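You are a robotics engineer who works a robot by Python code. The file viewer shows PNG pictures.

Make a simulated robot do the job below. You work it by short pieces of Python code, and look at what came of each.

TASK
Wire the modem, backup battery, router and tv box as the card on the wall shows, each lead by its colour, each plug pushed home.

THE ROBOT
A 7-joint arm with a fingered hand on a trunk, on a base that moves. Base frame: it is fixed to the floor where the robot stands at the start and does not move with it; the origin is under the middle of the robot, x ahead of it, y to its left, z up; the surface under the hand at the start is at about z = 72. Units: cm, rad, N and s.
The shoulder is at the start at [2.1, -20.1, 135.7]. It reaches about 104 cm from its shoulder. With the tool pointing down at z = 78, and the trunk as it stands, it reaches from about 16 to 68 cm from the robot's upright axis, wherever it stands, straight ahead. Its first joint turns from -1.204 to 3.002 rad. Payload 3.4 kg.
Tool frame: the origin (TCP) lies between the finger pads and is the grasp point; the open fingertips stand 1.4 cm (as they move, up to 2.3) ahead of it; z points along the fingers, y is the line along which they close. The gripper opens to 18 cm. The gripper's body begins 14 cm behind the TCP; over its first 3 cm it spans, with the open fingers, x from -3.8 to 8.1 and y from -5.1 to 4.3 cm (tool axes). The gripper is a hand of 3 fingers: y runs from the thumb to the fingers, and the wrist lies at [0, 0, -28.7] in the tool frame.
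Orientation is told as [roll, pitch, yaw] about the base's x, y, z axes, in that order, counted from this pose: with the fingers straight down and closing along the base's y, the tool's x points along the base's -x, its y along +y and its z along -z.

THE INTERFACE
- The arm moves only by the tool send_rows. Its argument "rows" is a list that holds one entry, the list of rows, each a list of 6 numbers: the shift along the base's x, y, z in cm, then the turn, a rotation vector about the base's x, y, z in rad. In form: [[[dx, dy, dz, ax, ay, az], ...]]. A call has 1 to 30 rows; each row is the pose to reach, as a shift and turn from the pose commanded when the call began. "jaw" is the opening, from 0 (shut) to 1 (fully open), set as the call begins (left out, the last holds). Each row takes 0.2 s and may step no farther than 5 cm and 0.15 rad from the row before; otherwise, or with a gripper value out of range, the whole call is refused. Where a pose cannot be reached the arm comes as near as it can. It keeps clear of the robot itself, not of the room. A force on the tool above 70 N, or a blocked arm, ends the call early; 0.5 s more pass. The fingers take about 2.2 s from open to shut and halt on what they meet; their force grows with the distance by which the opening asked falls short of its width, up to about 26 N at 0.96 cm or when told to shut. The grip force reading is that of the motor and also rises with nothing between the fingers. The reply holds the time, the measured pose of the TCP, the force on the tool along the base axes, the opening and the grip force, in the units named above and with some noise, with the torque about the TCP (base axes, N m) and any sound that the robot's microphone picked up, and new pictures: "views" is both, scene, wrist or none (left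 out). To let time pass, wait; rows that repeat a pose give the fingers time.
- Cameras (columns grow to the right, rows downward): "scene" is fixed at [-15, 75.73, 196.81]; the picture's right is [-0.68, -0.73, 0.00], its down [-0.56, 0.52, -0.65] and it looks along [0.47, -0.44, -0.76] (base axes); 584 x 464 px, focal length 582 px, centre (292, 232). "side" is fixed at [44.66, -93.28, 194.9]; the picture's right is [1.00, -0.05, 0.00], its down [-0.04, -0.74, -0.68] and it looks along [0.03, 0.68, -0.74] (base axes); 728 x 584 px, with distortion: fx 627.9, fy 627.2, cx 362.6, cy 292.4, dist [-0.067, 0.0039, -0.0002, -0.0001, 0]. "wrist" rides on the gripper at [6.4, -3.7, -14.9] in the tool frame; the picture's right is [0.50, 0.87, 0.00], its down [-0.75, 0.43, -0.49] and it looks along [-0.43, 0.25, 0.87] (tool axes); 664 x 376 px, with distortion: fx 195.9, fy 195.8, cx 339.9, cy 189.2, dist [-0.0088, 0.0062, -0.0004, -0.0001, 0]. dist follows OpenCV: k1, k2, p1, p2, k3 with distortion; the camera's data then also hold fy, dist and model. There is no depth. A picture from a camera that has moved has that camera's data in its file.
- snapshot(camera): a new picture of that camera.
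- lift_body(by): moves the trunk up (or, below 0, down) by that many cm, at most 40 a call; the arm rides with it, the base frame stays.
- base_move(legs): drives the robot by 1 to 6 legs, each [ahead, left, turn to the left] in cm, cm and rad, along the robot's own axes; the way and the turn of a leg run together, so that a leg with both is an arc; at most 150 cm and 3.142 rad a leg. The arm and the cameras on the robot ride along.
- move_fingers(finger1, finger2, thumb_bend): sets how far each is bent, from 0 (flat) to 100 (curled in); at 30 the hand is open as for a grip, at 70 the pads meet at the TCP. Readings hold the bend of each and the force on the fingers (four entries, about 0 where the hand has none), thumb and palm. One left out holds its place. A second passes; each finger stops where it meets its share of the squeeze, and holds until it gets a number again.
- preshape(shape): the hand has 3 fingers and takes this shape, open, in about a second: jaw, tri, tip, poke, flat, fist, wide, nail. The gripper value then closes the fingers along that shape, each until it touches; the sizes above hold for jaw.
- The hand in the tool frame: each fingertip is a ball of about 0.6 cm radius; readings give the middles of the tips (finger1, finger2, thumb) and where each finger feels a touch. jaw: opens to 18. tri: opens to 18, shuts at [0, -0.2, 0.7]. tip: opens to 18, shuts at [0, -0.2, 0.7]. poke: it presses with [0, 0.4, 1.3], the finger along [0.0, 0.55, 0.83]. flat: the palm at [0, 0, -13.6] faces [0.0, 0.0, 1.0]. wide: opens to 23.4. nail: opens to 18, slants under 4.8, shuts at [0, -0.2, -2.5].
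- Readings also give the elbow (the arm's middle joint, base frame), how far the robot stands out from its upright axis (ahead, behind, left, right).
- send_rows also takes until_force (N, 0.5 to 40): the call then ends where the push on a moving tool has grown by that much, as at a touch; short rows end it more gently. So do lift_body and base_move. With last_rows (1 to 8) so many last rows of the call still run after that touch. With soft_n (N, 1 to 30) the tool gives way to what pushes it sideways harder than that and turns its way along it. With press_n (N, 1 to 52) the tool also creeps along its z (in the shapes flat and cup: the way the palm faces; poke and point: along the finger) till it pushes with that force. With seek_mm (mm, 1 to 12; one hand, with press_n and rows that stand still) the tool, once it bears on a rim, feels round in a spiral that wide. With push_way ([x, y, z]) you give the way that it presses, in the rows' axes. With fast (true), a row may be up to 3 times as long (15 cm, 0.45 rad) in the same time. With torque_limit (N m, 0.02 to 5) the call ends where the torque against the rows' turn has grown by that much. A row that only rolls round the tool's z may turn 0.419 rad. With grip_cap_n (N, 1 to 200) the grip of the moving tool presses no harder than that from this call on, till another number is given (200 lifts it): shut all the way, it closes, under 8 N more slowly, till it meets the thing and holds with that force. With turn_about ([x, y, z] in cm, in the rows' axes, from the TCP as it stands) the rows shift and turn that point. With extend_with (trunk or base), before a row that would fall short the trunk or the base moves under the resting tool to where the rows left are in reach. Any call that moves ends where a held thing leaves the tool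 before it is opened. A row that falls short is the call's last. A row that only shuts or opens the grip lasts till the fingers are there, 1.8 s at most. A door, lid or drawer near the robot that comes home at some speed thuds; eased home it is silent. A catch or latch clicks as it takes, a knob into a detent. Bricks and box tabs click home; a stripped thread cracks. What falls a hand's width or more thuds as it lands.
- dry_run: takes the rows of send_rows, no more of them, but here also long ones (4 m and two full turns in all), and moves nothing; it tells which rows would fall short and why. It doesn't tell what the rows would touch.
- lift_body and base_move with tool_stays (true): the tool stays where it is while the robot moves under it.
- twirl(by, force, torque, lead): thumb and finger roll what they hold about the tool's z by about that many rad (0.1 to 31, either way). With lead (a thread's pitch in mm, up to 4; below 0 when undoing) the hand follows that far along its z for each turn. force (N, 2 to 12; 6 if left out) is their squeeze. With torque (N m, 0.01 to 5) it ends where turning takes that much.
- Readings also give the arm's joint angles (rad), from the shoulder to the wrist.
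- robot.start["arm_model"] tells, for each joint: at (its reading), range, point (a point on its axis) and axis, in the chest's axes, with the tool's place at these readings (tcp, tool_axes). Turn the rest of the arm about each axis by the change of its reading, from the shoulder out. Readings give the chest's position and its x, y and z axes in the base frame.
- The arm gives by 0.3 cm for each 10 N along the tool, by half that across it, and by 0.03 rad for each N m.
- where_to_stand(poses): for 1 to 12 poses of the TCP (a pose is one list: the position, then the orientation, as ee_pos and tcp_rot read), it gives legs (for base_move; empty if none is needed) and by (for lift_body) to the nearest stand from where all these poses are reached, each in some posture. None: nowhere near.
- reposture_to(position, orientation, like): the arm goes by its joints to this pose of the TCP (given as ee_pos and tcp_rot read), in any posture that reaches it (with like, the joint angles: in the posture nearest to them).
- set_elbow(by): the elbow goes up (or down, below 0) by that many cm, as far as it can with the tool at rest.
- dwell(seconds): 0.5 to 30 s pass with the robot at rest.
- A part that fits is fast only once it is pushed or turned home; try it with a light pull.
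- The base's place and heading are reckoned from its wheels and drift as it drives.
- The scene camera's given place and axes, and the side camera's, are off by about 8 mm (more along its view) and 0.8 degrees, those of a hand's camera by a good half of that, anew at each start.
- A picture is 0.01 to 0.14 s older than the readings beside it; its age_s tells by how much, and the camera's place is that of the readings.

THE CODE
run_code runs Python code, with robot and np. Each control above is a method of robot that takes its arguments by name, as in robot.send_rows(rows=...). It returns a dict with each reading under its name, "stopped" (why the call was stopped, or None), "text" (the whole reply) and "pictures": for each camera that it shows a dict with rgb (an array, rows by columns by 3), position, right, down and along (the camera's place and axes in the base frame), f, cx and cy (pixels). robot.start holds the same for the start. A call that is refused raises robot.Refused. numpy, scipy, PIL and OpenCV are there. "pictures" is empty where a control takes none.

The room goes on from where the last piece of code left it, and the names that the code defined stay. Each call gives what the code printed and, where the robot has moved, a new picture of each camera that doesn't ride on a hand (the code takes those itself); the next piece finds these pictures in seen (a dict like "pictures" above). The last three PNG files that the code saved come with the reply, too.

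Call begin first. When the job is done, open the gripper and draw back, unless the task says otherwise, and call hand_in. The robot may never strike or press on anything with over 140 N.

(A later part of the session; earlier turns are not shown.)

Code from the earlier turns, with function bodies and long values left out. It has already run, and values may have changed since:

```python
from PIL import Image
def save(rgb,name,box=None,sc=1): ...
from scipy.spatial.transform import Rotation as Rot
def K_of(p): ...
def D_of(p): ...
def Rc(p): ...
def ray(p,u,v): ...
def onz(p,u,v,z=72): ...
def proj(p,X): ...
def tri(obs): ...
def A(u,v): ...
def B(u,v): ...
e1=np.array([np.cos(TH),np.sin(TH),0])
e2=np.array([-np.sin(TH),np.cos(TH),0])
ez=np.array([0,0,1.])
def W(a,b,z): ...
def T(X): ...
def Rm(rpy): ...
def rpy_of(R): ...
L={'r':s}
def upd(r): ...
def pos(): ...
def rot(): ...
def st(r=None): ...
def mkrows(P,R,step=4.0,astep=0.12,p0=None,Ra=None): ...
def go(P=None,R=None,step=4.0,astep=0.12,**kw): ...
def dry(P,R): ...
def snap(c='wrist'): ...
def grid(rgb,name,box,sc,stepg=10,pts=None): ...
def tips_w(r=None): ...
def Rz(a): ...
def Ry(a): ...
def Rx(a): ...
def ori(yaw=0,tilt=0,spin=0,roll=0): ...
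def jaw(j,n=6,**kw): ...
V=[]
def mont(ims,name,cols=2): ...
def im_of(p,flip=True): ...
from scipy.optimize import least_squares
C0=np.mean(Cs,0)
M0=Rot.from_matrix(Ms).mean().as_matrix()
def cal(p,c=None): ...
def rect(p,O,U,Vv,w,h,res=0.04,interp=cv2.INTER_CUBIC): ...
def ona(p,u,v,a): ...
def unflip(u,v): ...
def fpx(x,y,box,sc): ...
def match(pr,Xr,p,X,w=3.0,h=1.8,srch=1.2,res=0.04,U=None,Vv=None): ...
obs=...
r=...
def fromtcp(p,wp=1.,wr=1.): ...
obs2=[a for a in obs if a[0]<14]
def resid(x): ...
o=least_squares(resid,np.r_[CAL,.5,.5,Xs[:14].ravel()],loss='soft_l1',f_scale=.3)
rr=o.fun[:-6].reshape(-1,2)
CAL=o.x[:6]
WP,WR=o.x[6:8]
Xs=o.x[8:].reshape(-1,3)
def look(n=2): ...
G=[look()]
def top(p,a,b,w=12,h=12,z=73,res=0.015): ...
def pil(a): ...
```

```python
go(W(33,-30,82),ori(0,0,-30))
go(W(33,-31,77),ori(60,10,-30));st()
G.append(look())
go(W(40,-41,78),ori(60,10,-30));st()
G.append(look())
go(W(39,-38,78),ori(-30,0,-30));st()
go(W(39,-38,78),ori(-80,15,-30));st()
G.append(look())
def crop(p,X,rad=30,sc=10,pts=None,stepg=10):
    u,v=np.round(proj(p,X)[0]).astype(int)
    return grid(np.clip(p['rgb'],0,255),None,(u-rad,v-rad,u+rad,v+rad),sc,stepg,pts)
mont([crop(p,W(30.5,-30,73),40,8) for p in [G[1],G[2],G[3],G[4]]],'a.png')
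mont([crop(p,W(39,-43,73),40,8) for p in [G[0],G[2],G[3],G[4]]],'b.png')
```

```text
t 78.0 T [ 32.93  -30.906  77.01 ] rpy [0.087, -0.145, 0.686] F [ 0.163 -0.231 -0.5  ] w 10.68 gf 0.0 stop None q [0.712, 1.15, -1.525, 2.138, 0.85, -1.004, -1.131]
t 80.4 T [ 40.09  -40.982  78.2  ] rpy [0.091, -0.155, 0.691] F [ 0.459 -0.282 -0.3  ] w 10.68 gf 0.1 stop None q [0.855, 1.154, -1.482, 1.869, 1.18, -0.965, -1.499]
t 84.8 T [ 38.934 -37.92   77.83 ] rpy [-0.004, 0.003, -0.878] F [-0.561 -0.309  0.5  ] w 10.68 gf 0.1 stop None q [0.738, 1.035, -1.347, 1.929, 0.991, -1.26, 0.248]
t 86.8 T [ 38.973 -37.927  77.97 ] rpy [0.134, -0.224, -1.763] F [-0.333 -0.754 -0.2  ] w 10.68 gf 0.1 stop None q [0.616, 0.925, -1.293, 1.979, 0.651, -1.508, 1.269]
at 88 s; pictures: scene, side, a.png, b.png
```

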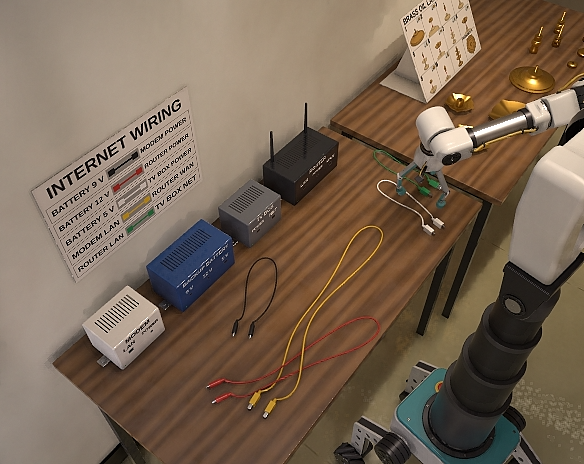

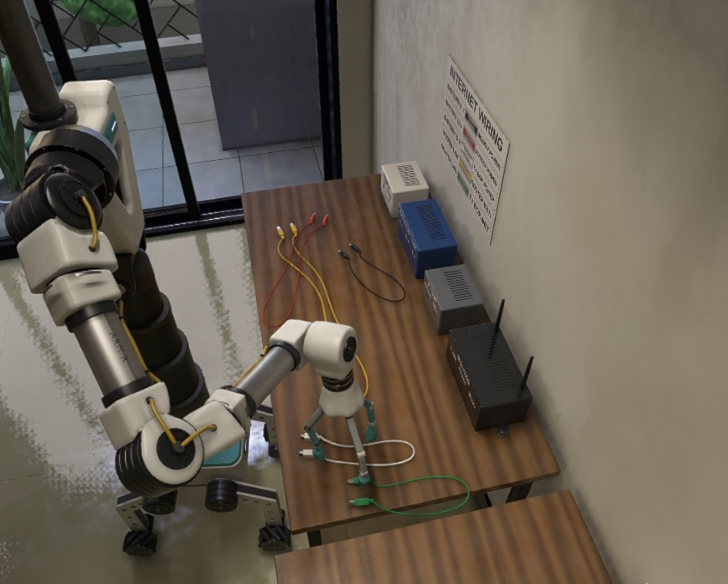

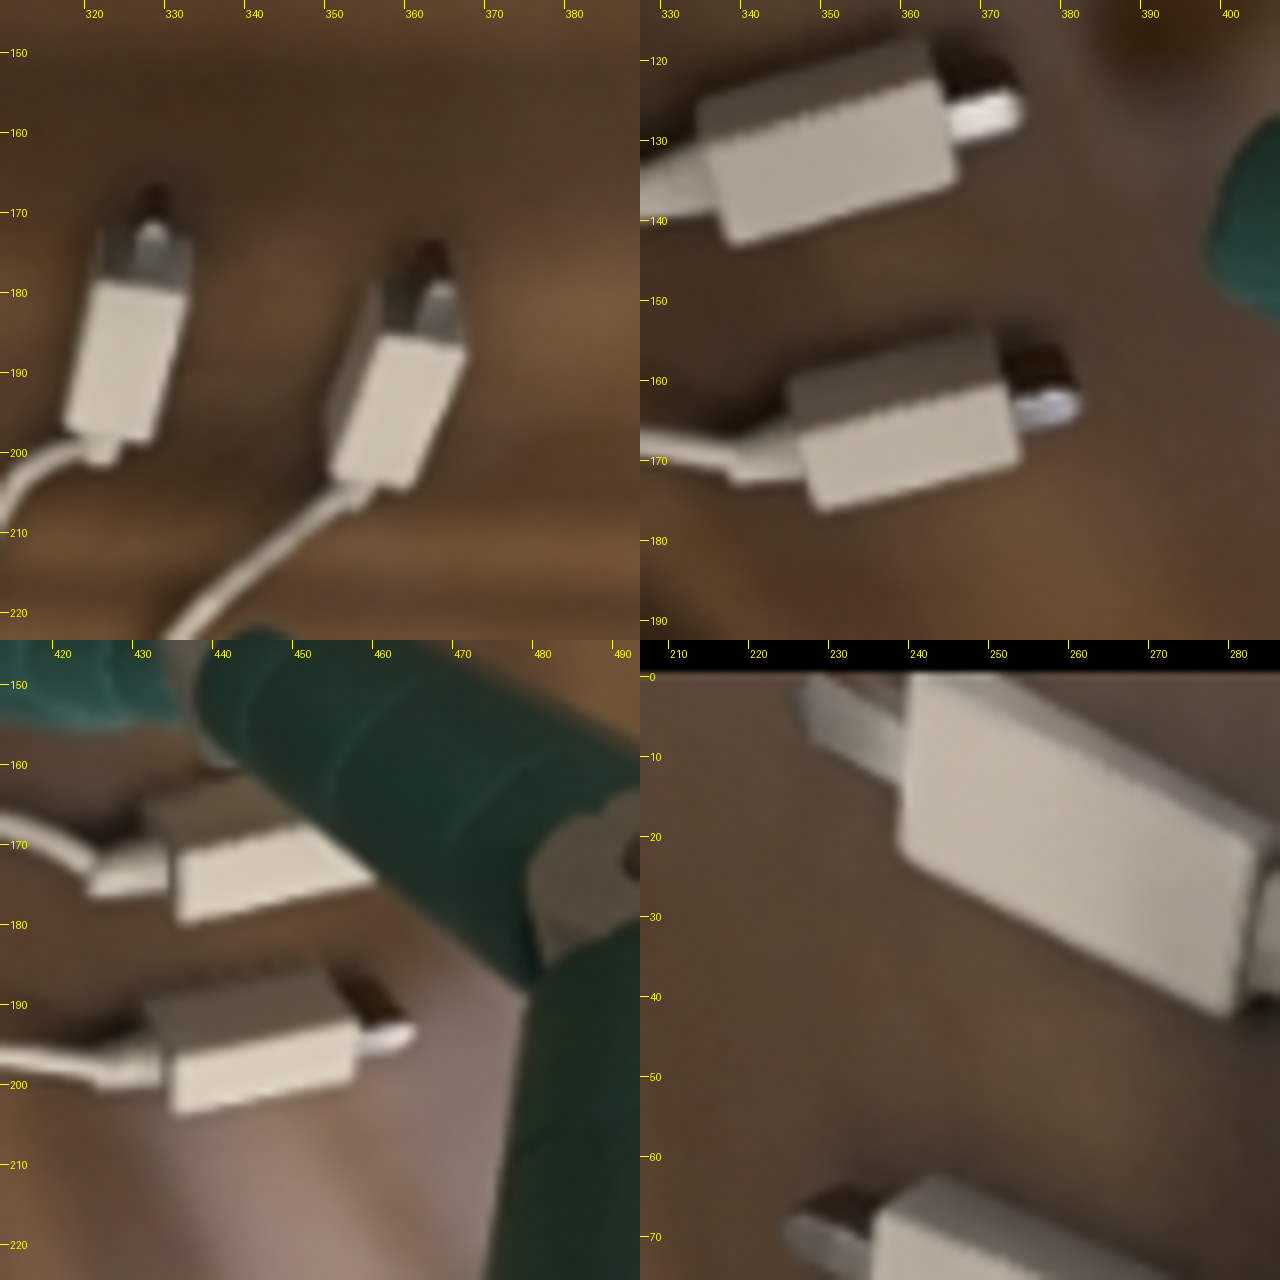

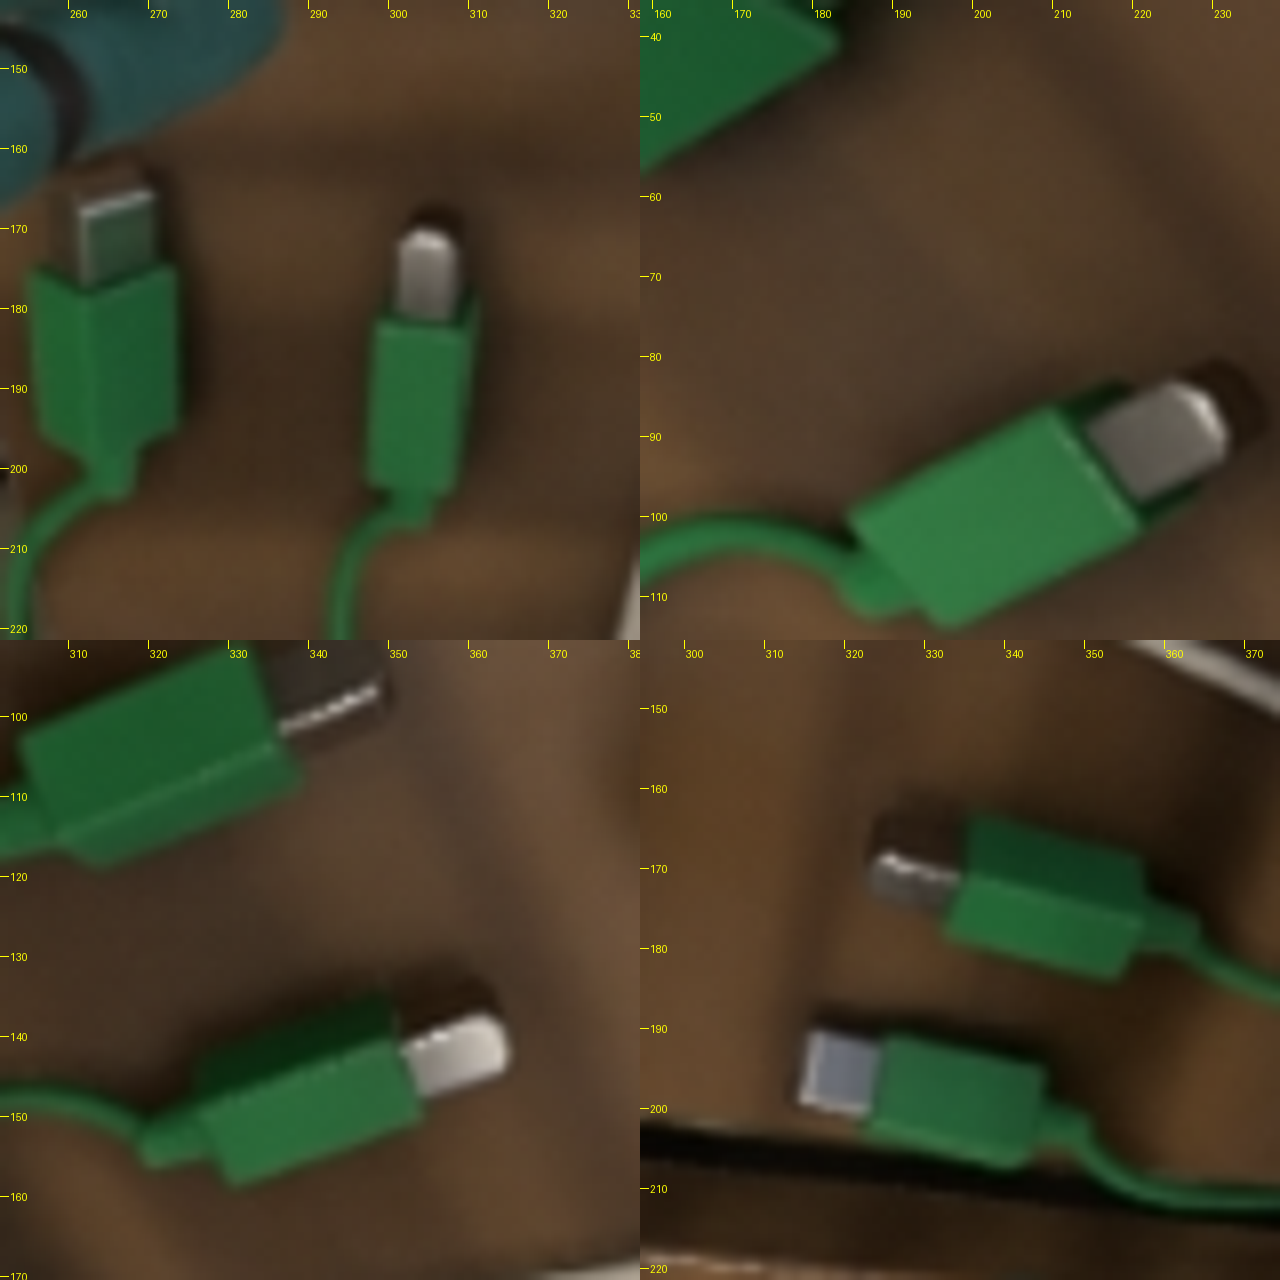

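```python
def mp(p,X,x,y,rad=40,sc=8):
    u,v=np.round(proj(p,X)[0]).astype(int);w=2*rad*sc
    return (p,u-rad+(x%w)/sc-.5,v-rad+(y%w)/sc-.5)
Xw=W(30.5,-30,73);Xg=W(39,-43,73)
def tt(n,obs):
    X,e=tri(obs);print(n,T(X),np.abs(e).max());return X
a=tt('w1 top front R',[mp(G[1],Xw,380,333),mp(G[2],Xw,1006,381),mp(G[3],Xw,357,1020)])
b=tt('w1 top front L',[mp(G[1],Xw,467,347),mp(G[2],Xw,1023,464),mp(G[3],Xw,354,1080)])
c=tt('w1 top back R',[mp(G[1],Xw,329,478),mp(G[2],Xw,797,434),mp(G[3],Xw,172,1056)])
d=tt('w1 top back L',[mp(G[1],Xw,409,491),mp(G[2],Xw,817,514),mp(G[3],Xw,174,1117)])
e=tt('w1 bot front R',[mp(G[1],Xw,372,280),mp(G[2],Xw,990,328),mp(G[3],Xw,327,967)])
f=tt('w1 bot back R',[mp(G[1],Xw,326,412),mp(G[2],Xw,788,377),mp(G[3],Xw,143,1001)])
g=tt('w1 nose top',[mp(G[1],Xw,443,283),mp(G[2],Xw,1079,402),mp(G[3],Xw,414,1031)])
h=tt('w1 relief',[mp(G[2],Xw,729,466),mp(G[3],Xw,96,1070)])
n=np.linalg.norm
print(n(a-b),n(c-d),n(a-c),n(b-d),n(a-e),n(c-f),n(g-(a+b)/2))
a=tt('g1 top front R',[mp(G[0],Xg,377,318),mp(G[3],Xg,396,1040),mp(G[4],Xg,944,935),mp(G[2],Xg,1052,408)])
b=tt('g1 top front L',[mp(G[0],Xg,467,324),mp(G[3],Xg,424,1120),mp(G[4],Xg,962,876),mp(G[2],Xg,1144,528)])
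c=tt('g1 top back R',[mp(G[0],Xg,366,487),mp(G[3],Xg,203,1107),mp(G[4],Xg,1121,981),mp(G[2],Xg,845,517)])
d=tt('g1 top back L',[mp(G[0],Xg,455,494),mp(G[3],Xg,235,1188),mp(G[4],Xg,1143,918),mp(G[2],Xg,945,632)])
e=tt('g1 bot front L',[mp(G[0],Xg,479,290),mp(G[4],Xg,970,812),mp(G[2],Xg,1204,490)])
g=tt('g1 nose top',[mp(G[0],Xg,428,229),mp(G[3],Xg,505,1038),mp(G[4],Xg,871,875),mp(G[2],Xg,1211,403)])
print(n(a-b),n(c-d),n(a-c),n(b-d),n(b-e),n(g-(a+b)/2))
VC=[cal(fromtcp(p,WP,WR)) for p in V[:8]]
ims=[pil(2.2*rect(VC[1],W(67.3,b_,76.6),-e2,-ez,3,3,0.01)) for b_ in(-18.23,-24.72,-31.22)]+[pil(2*rect(VC[6],W(67.45,b_,76.6),-e2,-ez,3,3,0.01)) for b_ in(2.58,-3.88)]+[pil(2*rect(VC[3],W(67.45,2.58,76.6),-e2,-ez,3,3,0.01))]
mont(ims,'a.png',3)
```

```text
w1 top front R [ 30.36  -29.266  73.469] 0.6
w1 top front L [ 30.64  -28.019  73.495] 0.7
w1 top back R [ 33.022 -29.939  73.518] 0.5
w1 top back L [ 33.329 -28.711  73.576] 0.6
w1 bot front R [ 30.319 -29.331  72.269] 0.6
w1 bot back R [ 33.017 -29.929  72.097] 0.6
w1 nose top [ 29.634 -28.424  73.33 ] 0.6
w1 relief [ 34.133 -29.727  73.063] 0.1
1.2780342003058576 1.266943033042282 2.746552686138804 2.7779367914310926 1.2022682866441936 1.4216461872207087 0.906239116690927
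g1 top front R [ 38.551 -41.964  73.618] 0.7
g1 top front L [ 38.687 -40.775  73.623] 1.0
g1 top back R [ 41.23  -42.387  73.666] 0.7
g1 top back L [ 41.39  -41.142  73.645] 0.6
g1 bot front L [ 38.753 -40.793  72.138] 0.6
g1 nose top [ 37.358 -41.207  73.354] 1.1
1.1971563657074251 1.2553441317132412 2.712545713502107 2.7275777871174762 1.4868290473219412 1.2988737051588752
at 88 s; pictures: a.png
```

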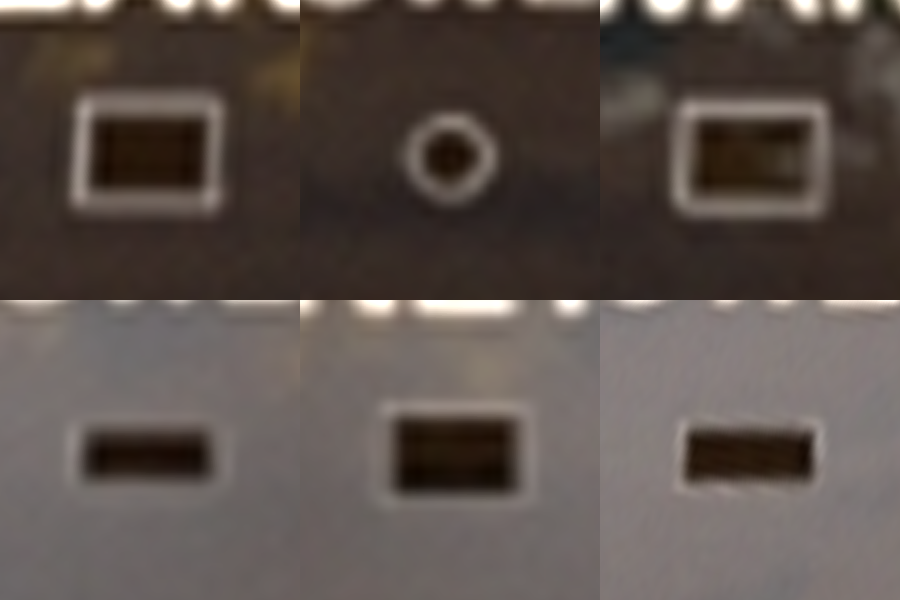

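```python
go(W(42,-25,90),ori(0,0,-60))
ims=[]
for f,t in [(60,0),(62,15),(64,30),(65,45),(66,55),(50,70),(50,78),(50,85),(55,100),(66,100)]:
    r=upd(robot.move_fingers(finger1=f,finger2=f,thumb_bend=t));r=upd(robot.dwell(seconds=1))
    print(f,t,r['bend'],r['fingertips'],r['finger forces'])
    if (f,t) in[(60,0),(62,15),(50,85),(66,100)]: ims.append(im_of(snap()))
mont(ims,'a.png')
```

```text
60 0 [60.0, 60.0, 0.0] [[2.54, 1.41, 0.69], [-2.52, 1.53, 0.73], [0.07, -13.76, -1.51]] [0.1, 0.0, 0.1, 0.1, 0.1, 0.0]
62 15 [62.0, 62.0, 15.0] [[2.1, 1.13, 0.77], [-2.04, 1.19, 0.73], [0.01, -11.81, -0.09]] [0.1, 0.0, 0.0, 0.0, 0.0, 0.1]
64 30 [64.0, 64.0, 28.0] [[1.81, 1.02, 0.67], [-1.8, 1.04, 0.68], [0.09, -9.69, 0.79]] [0.0, 0.0, 0.0, 0.0, 0.0, 0.1]
65 45 [65.0, 65.0, 45.0] [[1.61, 0.91, 0.76], [-1.47, 0.9, 0.73], [0.0, -6.29, 0.68]] [0.0, 0.0, 0.1, 0.1, 0.0, 0.0]
66 55 [66.0, 66.0, 55.0] [[1.41, 0.74, 0.62], [-1.39, 0.74, 0.74], [0.02, -4.01, 0.82]] [0.0, 0.1, 0.0, 0.0, 0.0, 0.1]
50 70 [50.0, 50.0, 69.0] [[4.39, 2.62, 0.74], [-4.45, 2.61, 0.69], [0.02, -0.79, 0.69]] [0.0, 0.0, 0.0, 0.0, 0.0, 0.0]
50 78 [50.0, 50.0, 77.0] [[4.39, 2.62, 0.74], [-4.45, 2.61, 0.69], [0.04, 1.35, -0.05]] [0.0, 0.1, 0.0, 0.0, 0.0, 0.1]
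50 85 [50.0, 50.0, 85.0] [[4.39, 2.62, 0.74], [-4.45, 2.61, 0.69], [-0.01, 2.76, -1.17]] [0.1, 0.0, 0.0, 0.0, 0.0, 0.1]
55 100 [55.0, 55.0, 100.0] [[3.56, 2.01, 0.67], [-3.48, 1.97, 0.72], [0.0, 5.3, -3.86]] [0.0, 0.0, 0.0, 0.0, 0.0, 0.0]
66 100 [66.0, 66.0, 100.0] [[1.3, 0.81, 0.66], [-1.33, 0.79, 0.73], [0.0, 5.3, -3.86]] [0.1, 0.0, 0.0, 0.1, 0.0, 0.0]
at 110 s; pictures: scene, side, a.png
```

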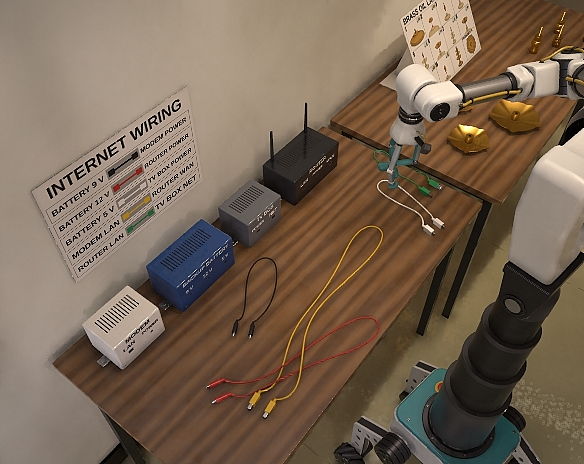

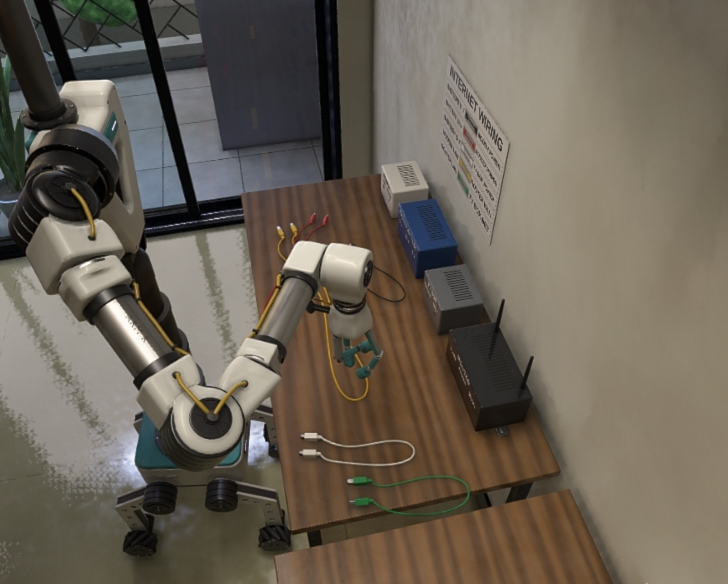

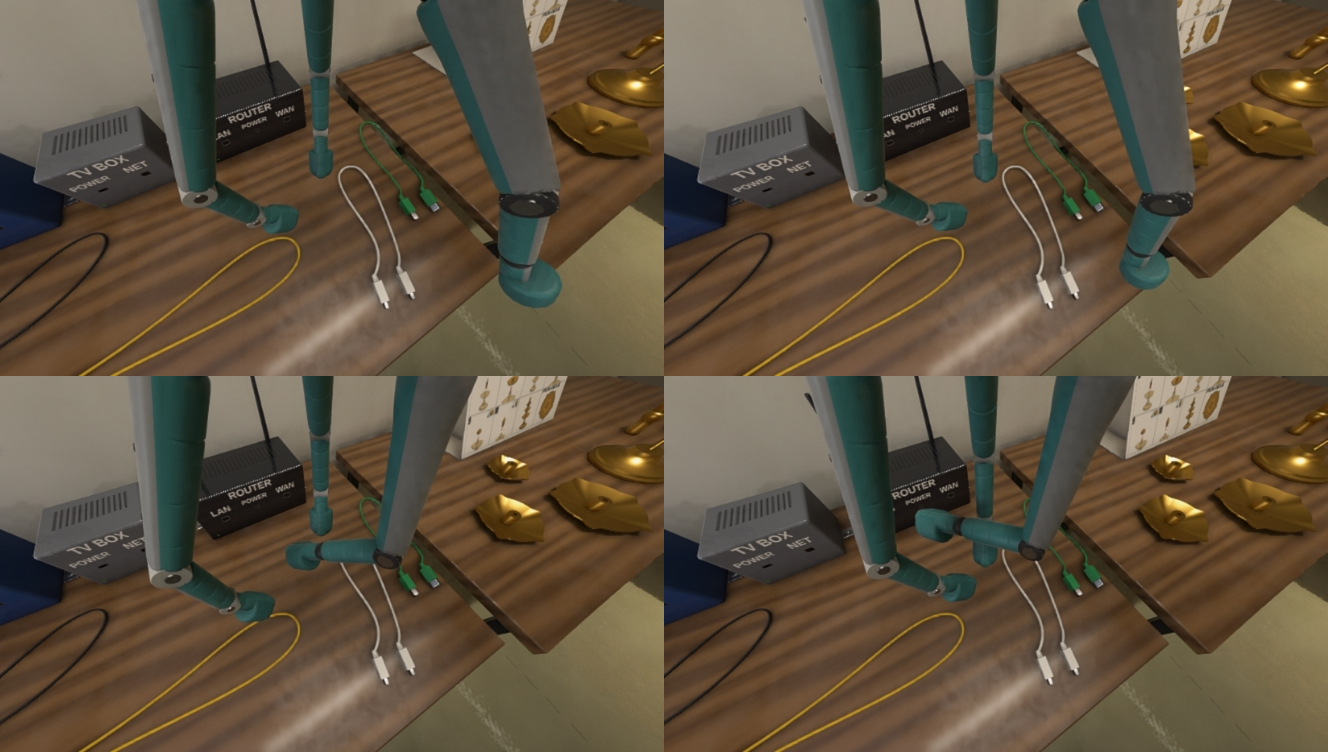

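```python
upd(robot.move_fingers(finger1=45,finger2=45));upd(robot.move_fingers(thumb_bend=45))
r=upd(robot.preshape(shape='poke'));print(r['text'])
a=tt('w2 top front R',[mp(G[1],Xw,92,282),mp(G[2],Xw,938,78)])
b=tt('w2 top front L',[mp(G[1],Xw,186,291),mp(G[2],Xw,960,180)])
c=tt('w2 top back R',[mp(G[1],Xw,65,428),mp(G[2],Xw,703,143)])
d=tt('w2 top back L',[mp(G[1],Xw,150,441),mp(G[2],Xw,730,247)])
go(W(36,-30,82),ori(0,0,-30));st()
p=look();grid(p['rgb'],'a.png',(0,0,664,376),2,40,proj(p,p['Pt']+p['tips']@p['Rt'].T))
```

```text
time_s: 114.0
ee_pos: [45.65, -17.65, 90.13]
tcp_rot: [-0.001, -0.001, -0.88]
force: [0.3, -0.2, -0.6]
wrist_torque: [0.01, 0.0, -0.01]
gripper_width: 0.02
gripper_force: 0.1
shape: poke
bend: [74.0, 75.0, 70.0]
finger forces: [0.0, 0.1, 0.0, 0.0, 0.0, 0.0]
fingertips: [[1.26, 0.67, -4.04], [-1.11, 0.53, -4.19], [0.01, 0.13, 0.74]]
joint angles: [0.894, 0.857, -1.271, 2.147, 1.08, -1.611, 0.522]
elbow: [24.41, -47.48, 119.07]
trunk travel left (down, up): [-46.3, 8.0]
robot x, y, heading: [0.04, 0.1, 0.002]
stands out: [54.6, 25.6, 23.9, 55.3]
chest position: [0.52, -0.62, 135.79]
chest axes: [[1.0, 0.0, -0.0057], [0.0, 1.0, 0.0043], [0.0057, -0.0043, 1.0]]
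w2 top front R [ 29.358 -33.252  73.55 ] 0.2
w2 top front L [ 29.671 -31.981  73.357] 0.3
w2 top back R [ 32.012 -33.867  73.486] 0.4
w2 top back L [ 32.399 -32.609  73.391] 0.0
t 115.7 T [ 36.047 -30.074  82.13 ] rpy [0.006, 0.001, -0.351] F [-0.965  0.877  0.5  ] w 0.02 gf 0.1 stop None q [0.785, 1.021, -1.414, 2.164, 0.934, -1.372, -0.045]
at 117 s; pictures: scene, side, a.png
```

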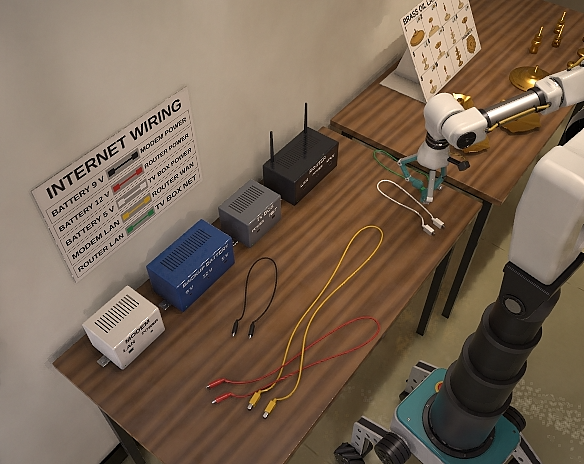

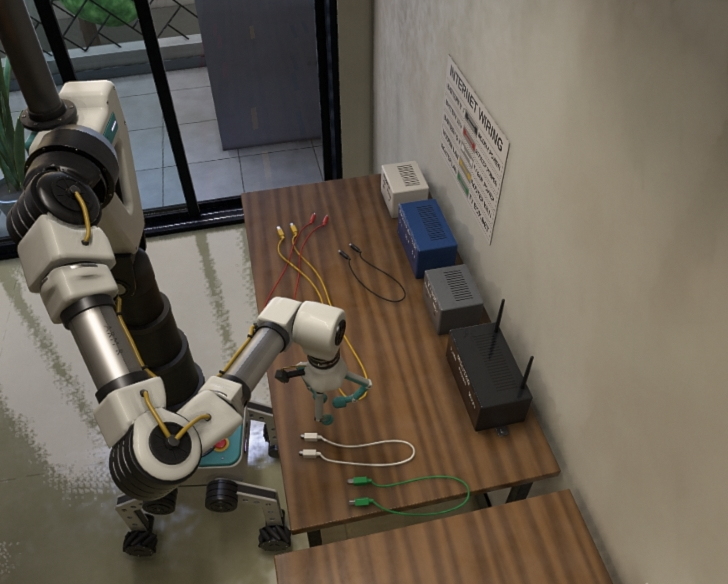

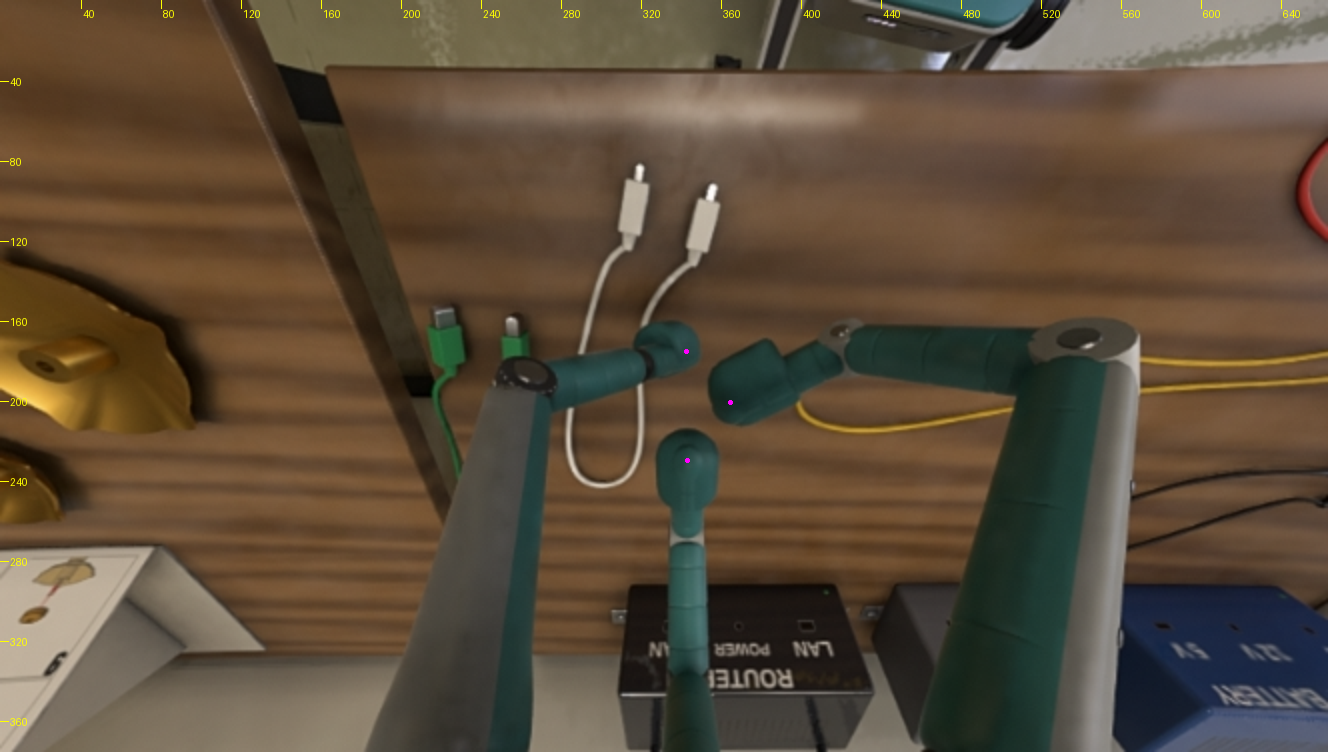

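```python
def mv(d,n=None,rv=(0,0,0),**kw):
    d=np.array(d,float);rv=np.array(rv,float)
    n=n or int(max(1,np.ceil(np.linalg.norm(d)/3),np.ceil(np.linalg.norm(rv)/.1)))
    return upd(robot.send_rows(rows=[[list(map(float,np.r_[d*k/n,rv*k/n])) for k in range(1,n+1)]],**kw))
def best():
    q=robot.snapshot(camera='wrist')['pictures']['wrist'];q['tcp']=pos();q['R']=rot();q=fromtcp(q,WP,WR)
    Rt=Rot.from_matrix(Rc(q)).as_matrix()@M0.T;return q['position']-Rt@C0,Rt
def settle(): return upd(robot.dwell(seconds=0.5))
def fine(X,R,pt=(0,0,0),tol=0.05,n=3):
    # bring tool point pt to X
    pt=np.array(pt,float)
    for i in range(n):
        settle();P,Rt=best();rv=Rot.from_matrix(R@Rt.T).as_rotvec();d=X-R@pt-P
        e=X-(P+Rt@pt)
        if np.linalg.norm(e)<tol and np.linalg.norm(rv)<0.012: break
        mv(d,2,rv)
    return e
PK=np.array([0,0.13,0.74])
def tipover(c,u,R,ztop,half=0.62,s0=0.4,drag=1.7):
    X=np.array([c[0],c[1],ztop+0.6+0.7])+u*(half-s0)
    go(X+ez*3-R@PK,R);go(X-R@PK,R);print('fine',fine(X,R,PK))
    r=mv([0,0,-1.1],11,until_force=2.0);r=settle();print('touch',r['stopped'],T(pos()+rot()@PK),r['mean force'],r['finger forces'],r['fingertips'][2])
    return
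R=ori(-13,0,-90)
c=W(31.8,-28.97,0);u=Rz(np.radians(-13))@e2
tipover(c,u,R,73.55)
p=look();mont([crop(p,c+ez*73,40,8)],'a.png',1)
```

```text
fine [0.004 0.001 0.022]
touch None [ 31.743 -28.742  74.39 ] [0.52, -0.17, 2.71] [0.0, 0.0, 0.0, 0.0, 3.0, 0.0] [-0.04, 0.01, 0.71]
at 127 s; pictures: scene, side, a.png
```

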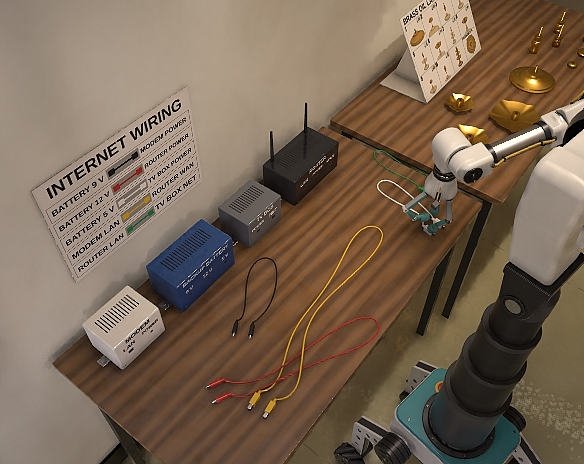

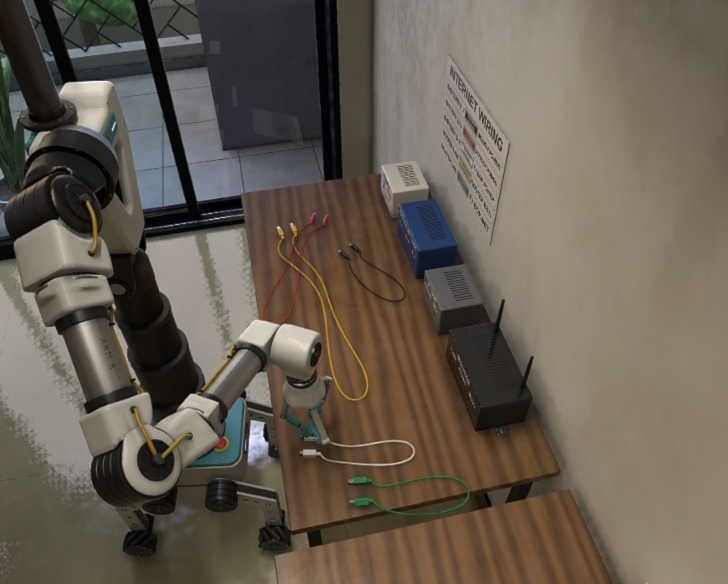

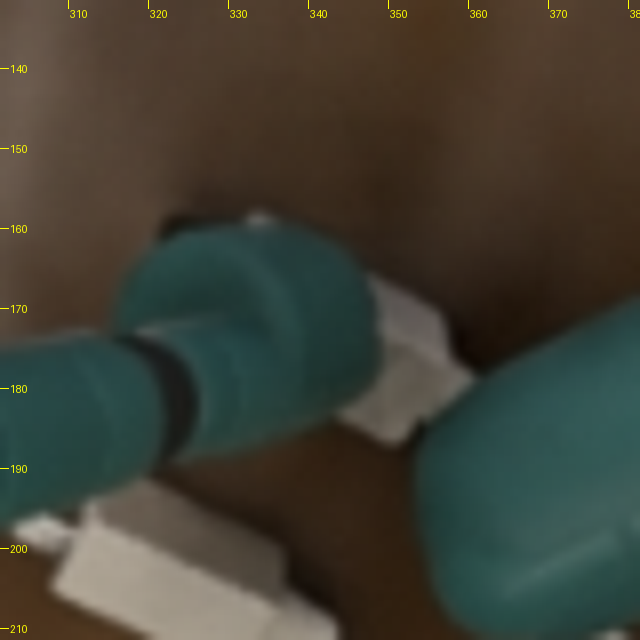

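```python
ims=[]
for du,dz in [(0.5,0.05),(0.5,0.0),(0.4,-0.08),(0.4,-0.2)]:
    mv(u*du+ez*dz,4);r=settle();print(T(pos()+rot()@PK),T(r['mean force']),r['finger forces'])
    ims.append(crop(look(1),c+ez*73,40,6))
mv([0,0,4],4);p=look();ims.append(crop(p,c+ez*73,40,6))
mont(ims,'a.png',3)
```

```text
[ 31.879 -28.152  74.239] [ 0.182 -0.65   1.95 ] [0.0, 0.0, 0.1, 0.0, 1.0, 0.0]
[ 31.989 -27.806  74.239] [0.239 0.324 1.91 ] [0.0, 0.0, 0.1, 0.0, 1.7, 0.1]
[ 32.132 -27.394  74.159] [ 0.019 -0.064 -0.07 ] [0.0, 0.0, 0.0, 0.1, 0.1, 0.0]
[ 32.225 -26.792  73.929] [-0.296  0.285 -0.43 ] [0.0, 0.0, 0.0, 0.0, 0.0, 0.1]
at 141 s; pictures: scene, side, a.png
```

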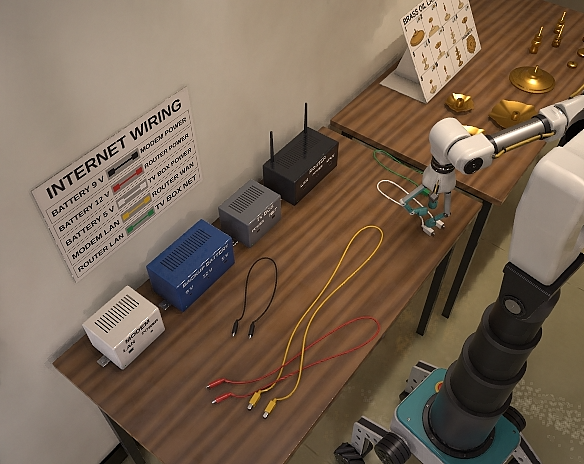

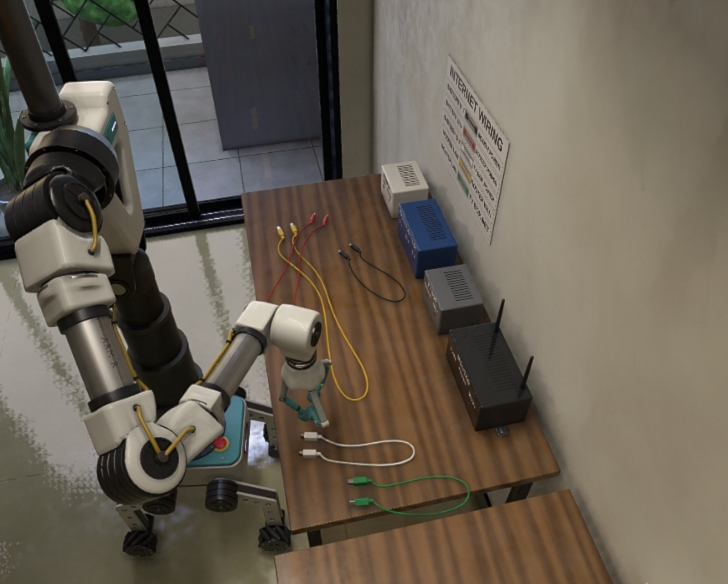

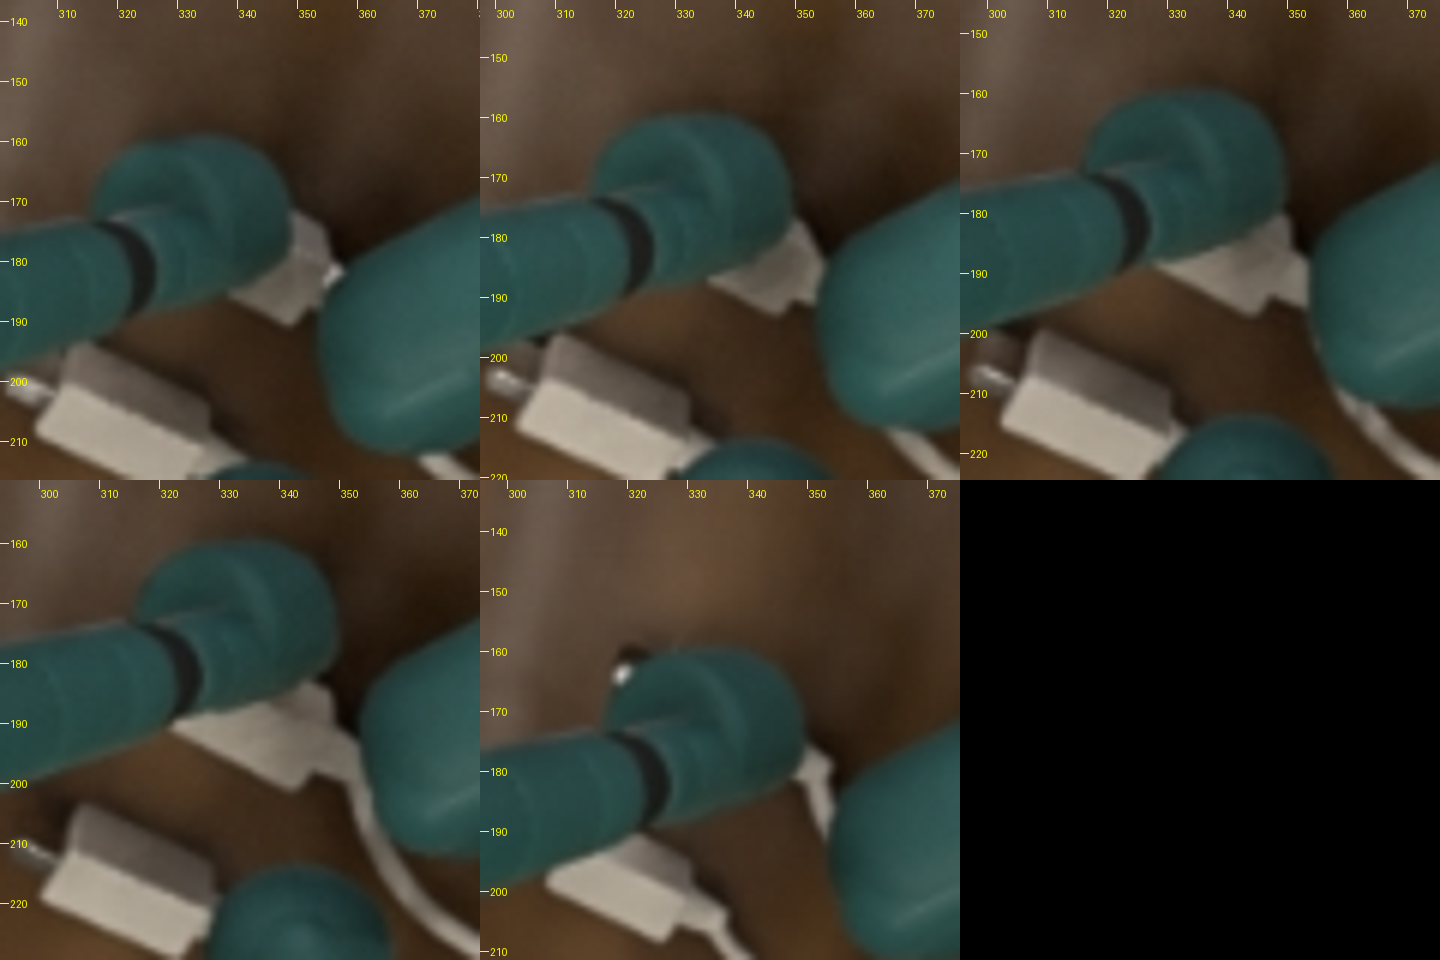

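```python
go(W(35,-29,79),ori(-13,0,-60));p=look()
mont([crop(p,c+ez*73,45,10),pil(top(p,32,-30,12,12,73.6,0.0133))],'a.png',2)
mont([pil(top(G[2],32,-30,12,12,73.6,0.0133))],'b.png',1)
```

```text
at 144 s; pictures: scene, side, a.png, b.png
```

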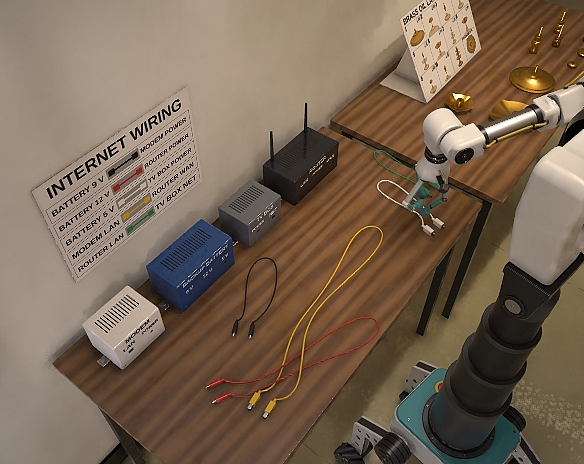

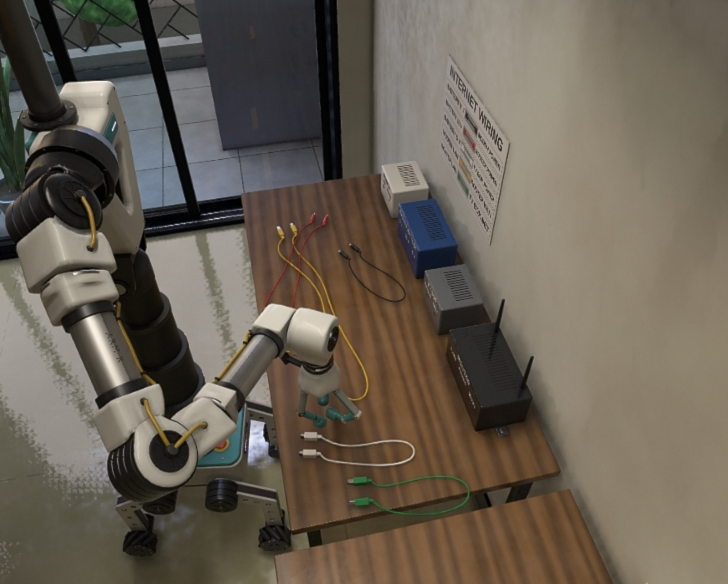

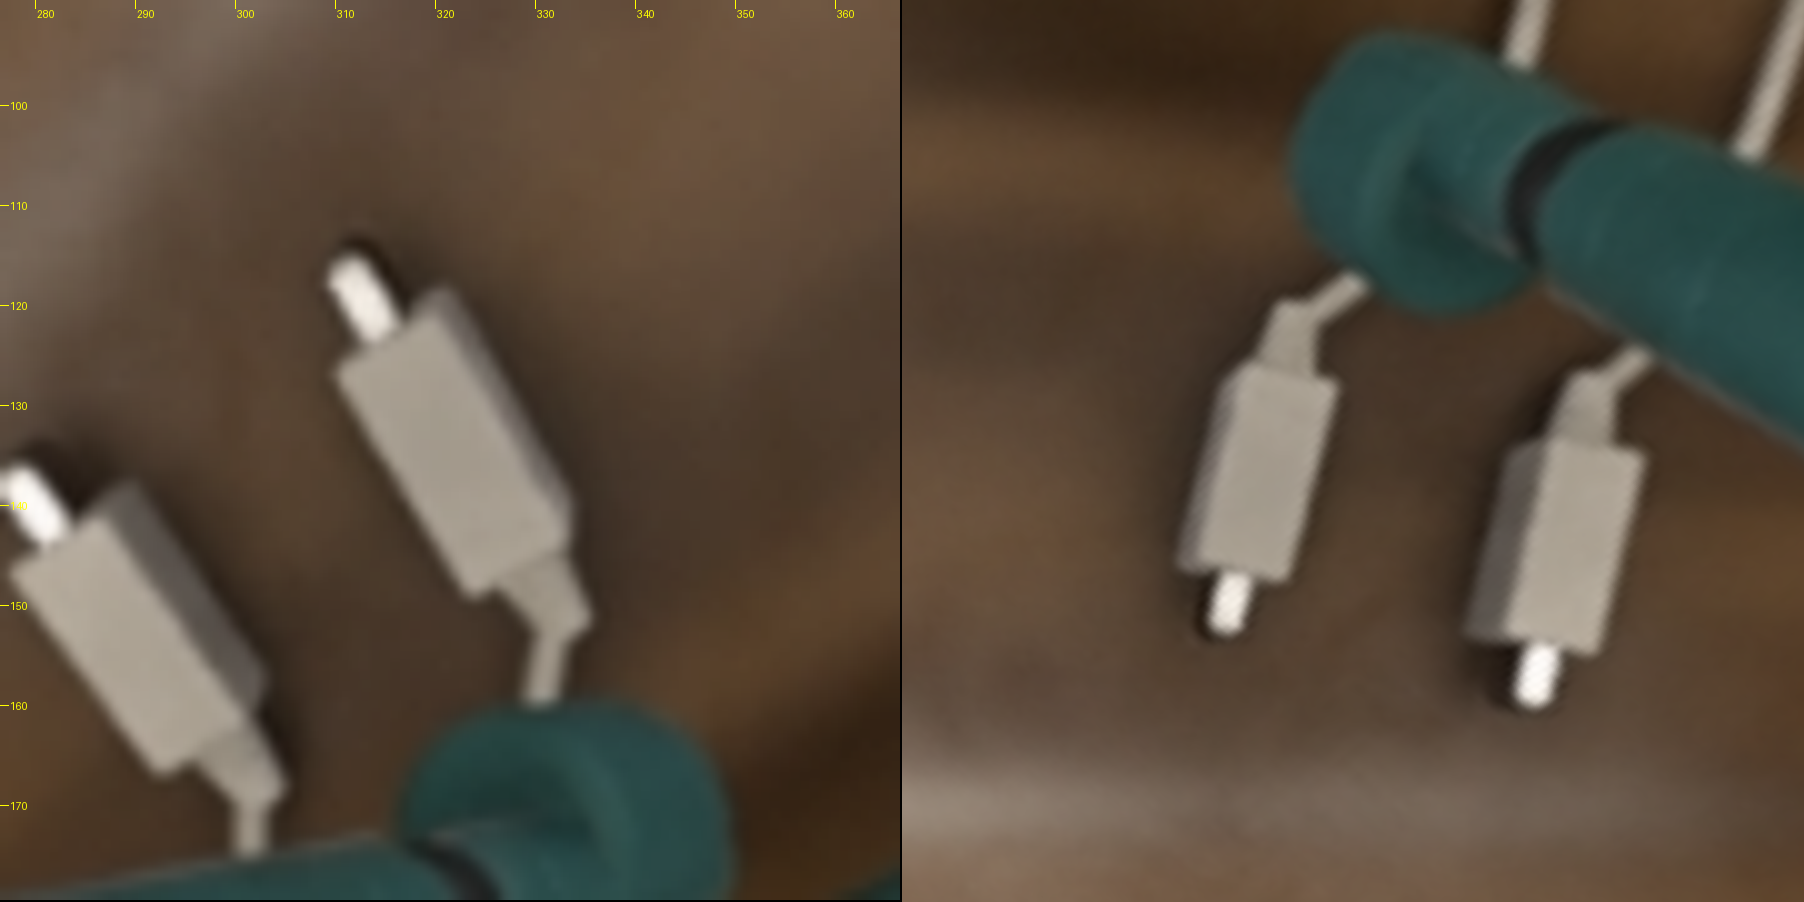

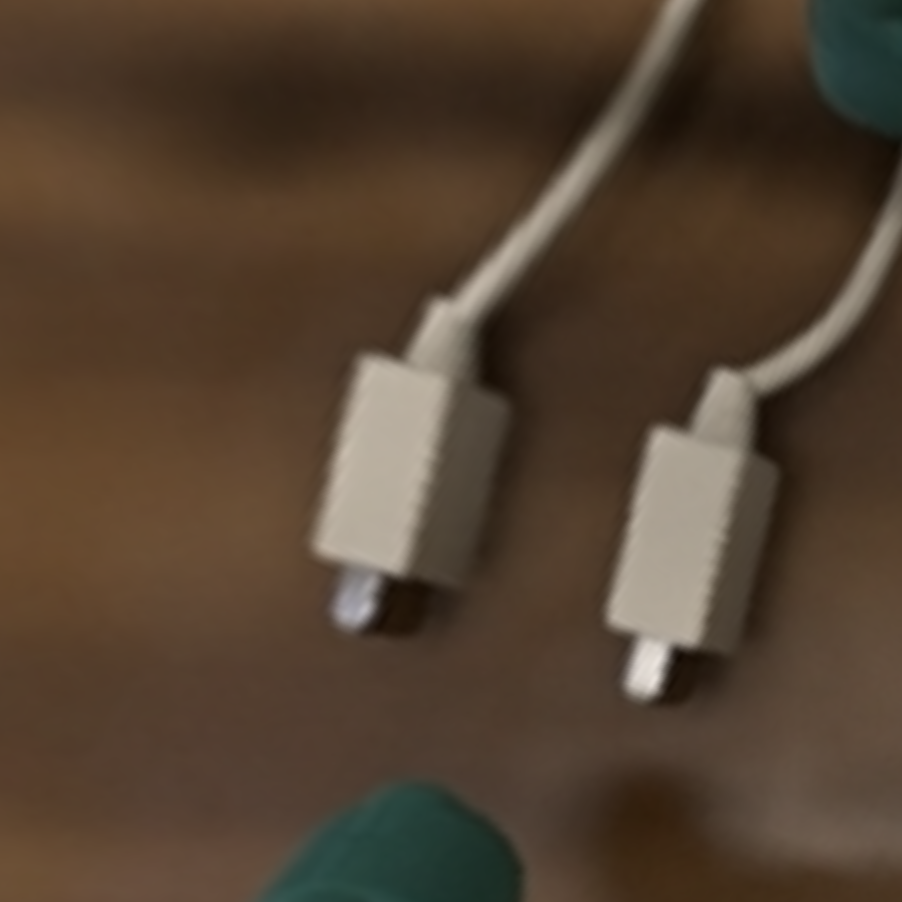

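```python
R=ori(-13,0,0)
c=W(30.85,-32.93,0);u=-Rz(np.radians(-13))@e2
tipover(c,u,R,73.65,s0=0.5)
mv([0,0,-0.15],2);r=settle();print(T(r['mean force']),r['finger forces'])
ims=[crop(look(1),c+ez*73,30,6)]
for k in range(7):
    mv(u*0.2,2);r=upd(robot.dwell(seconds=1));print(T(pos()+rot()@PK),T(r['mean force']),r['finger forces'][4],r['fingertips'][2])
    ims.append(crop(look(1),c+ez*73,30,6))
mont(ims,'a.png',4);print(r['text'])
```

```text
fine [ 0.013  0.111 -0.022]
touch None [ 30.889 -33.175  74.389] [0.37, 0.26, 0.11] [0.0, 0.1, 0.0, 0.1, 0.3, 0.0] [0.02, -0.06, 0.64]
[-0.128 -0.445  2.25 ] [0.0, 0.1, 0.0, 0.0, 3.2, 0.1]
[ 30.877 -33.019  74.33 ] [0.445 0.816 4.44 ] 5.4 [-0.01, -0.03, 0.79]
[ 30.901 -33.4    74.269] [-0.135 -0.312  4.7  ] 3.9 [-0.05, 0.03, 0.7]
[ 30.654 -33.54   74.259] [ 0.055 -0.446  2.65 ] 0.3 [-0.04, 0.0, 0.79]
[ 30.677 -33.818  74.179] [-0.094 -0.369 -0.01 ] 0.0 [-0.04, 0.0, 0.79]
[ 30.532 -34.067  74.139] [0.05  0.113 0.08 ] 0.0 [-0.04, 0.0, 0.79]
[ 30.384 -34.163  74.139] [-0.126 -0.141  0.06 ] 0.1 [-0.04, 0.0, 0.79]
[ 30.608 -34.395  74.219] [0.137 0.027 0.09 ] 0.1 [-0.04, 0.0, 0.79]
time_s: 173.8
ee_pos: [36.01, -28.81, 74.96]
tcp_rot: [-0.004, 0.002, -0.054]
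force: [0.6, -0.4, 0.0]
mean force: [0.13, 0.05, 0.09]
wrist_torque: [0.03, 0.01, 0.02]
gripper_width: 0.02
gripper_force: 0.1
shape: poke
bend: [74.0, 74.0, 70.0]
finger forces: [0.1, 0.0, 0.0, 0.0, 0.1, 0.0]
fingertips: [[1.32, 0.79, -4.66], [-1.45, 0.8, -4.67], [-0.04, 0.0, 0.79]]
joint angles: [0.66, 1.114, -1.497, 2.1, 0.801, -1.169, -0.379]
elbow: [14.48, -53.19, 119.89]
trunk travel left (down, up): [-46.2, 8.1]
robot x, y, heading: [0.04, 0.1, 0.002]
stands out: [44.9, 25.6, 23.9, 61.1]
chest position: [0.39, -0.69, 135.53]
chest axes: [[1.0, 0.0, -0.0051], [0.0, 1.0, 0.0051], [0.0051, -0.0051, 1.0]]
at 175 s; pictures: scene, side, a.png
```

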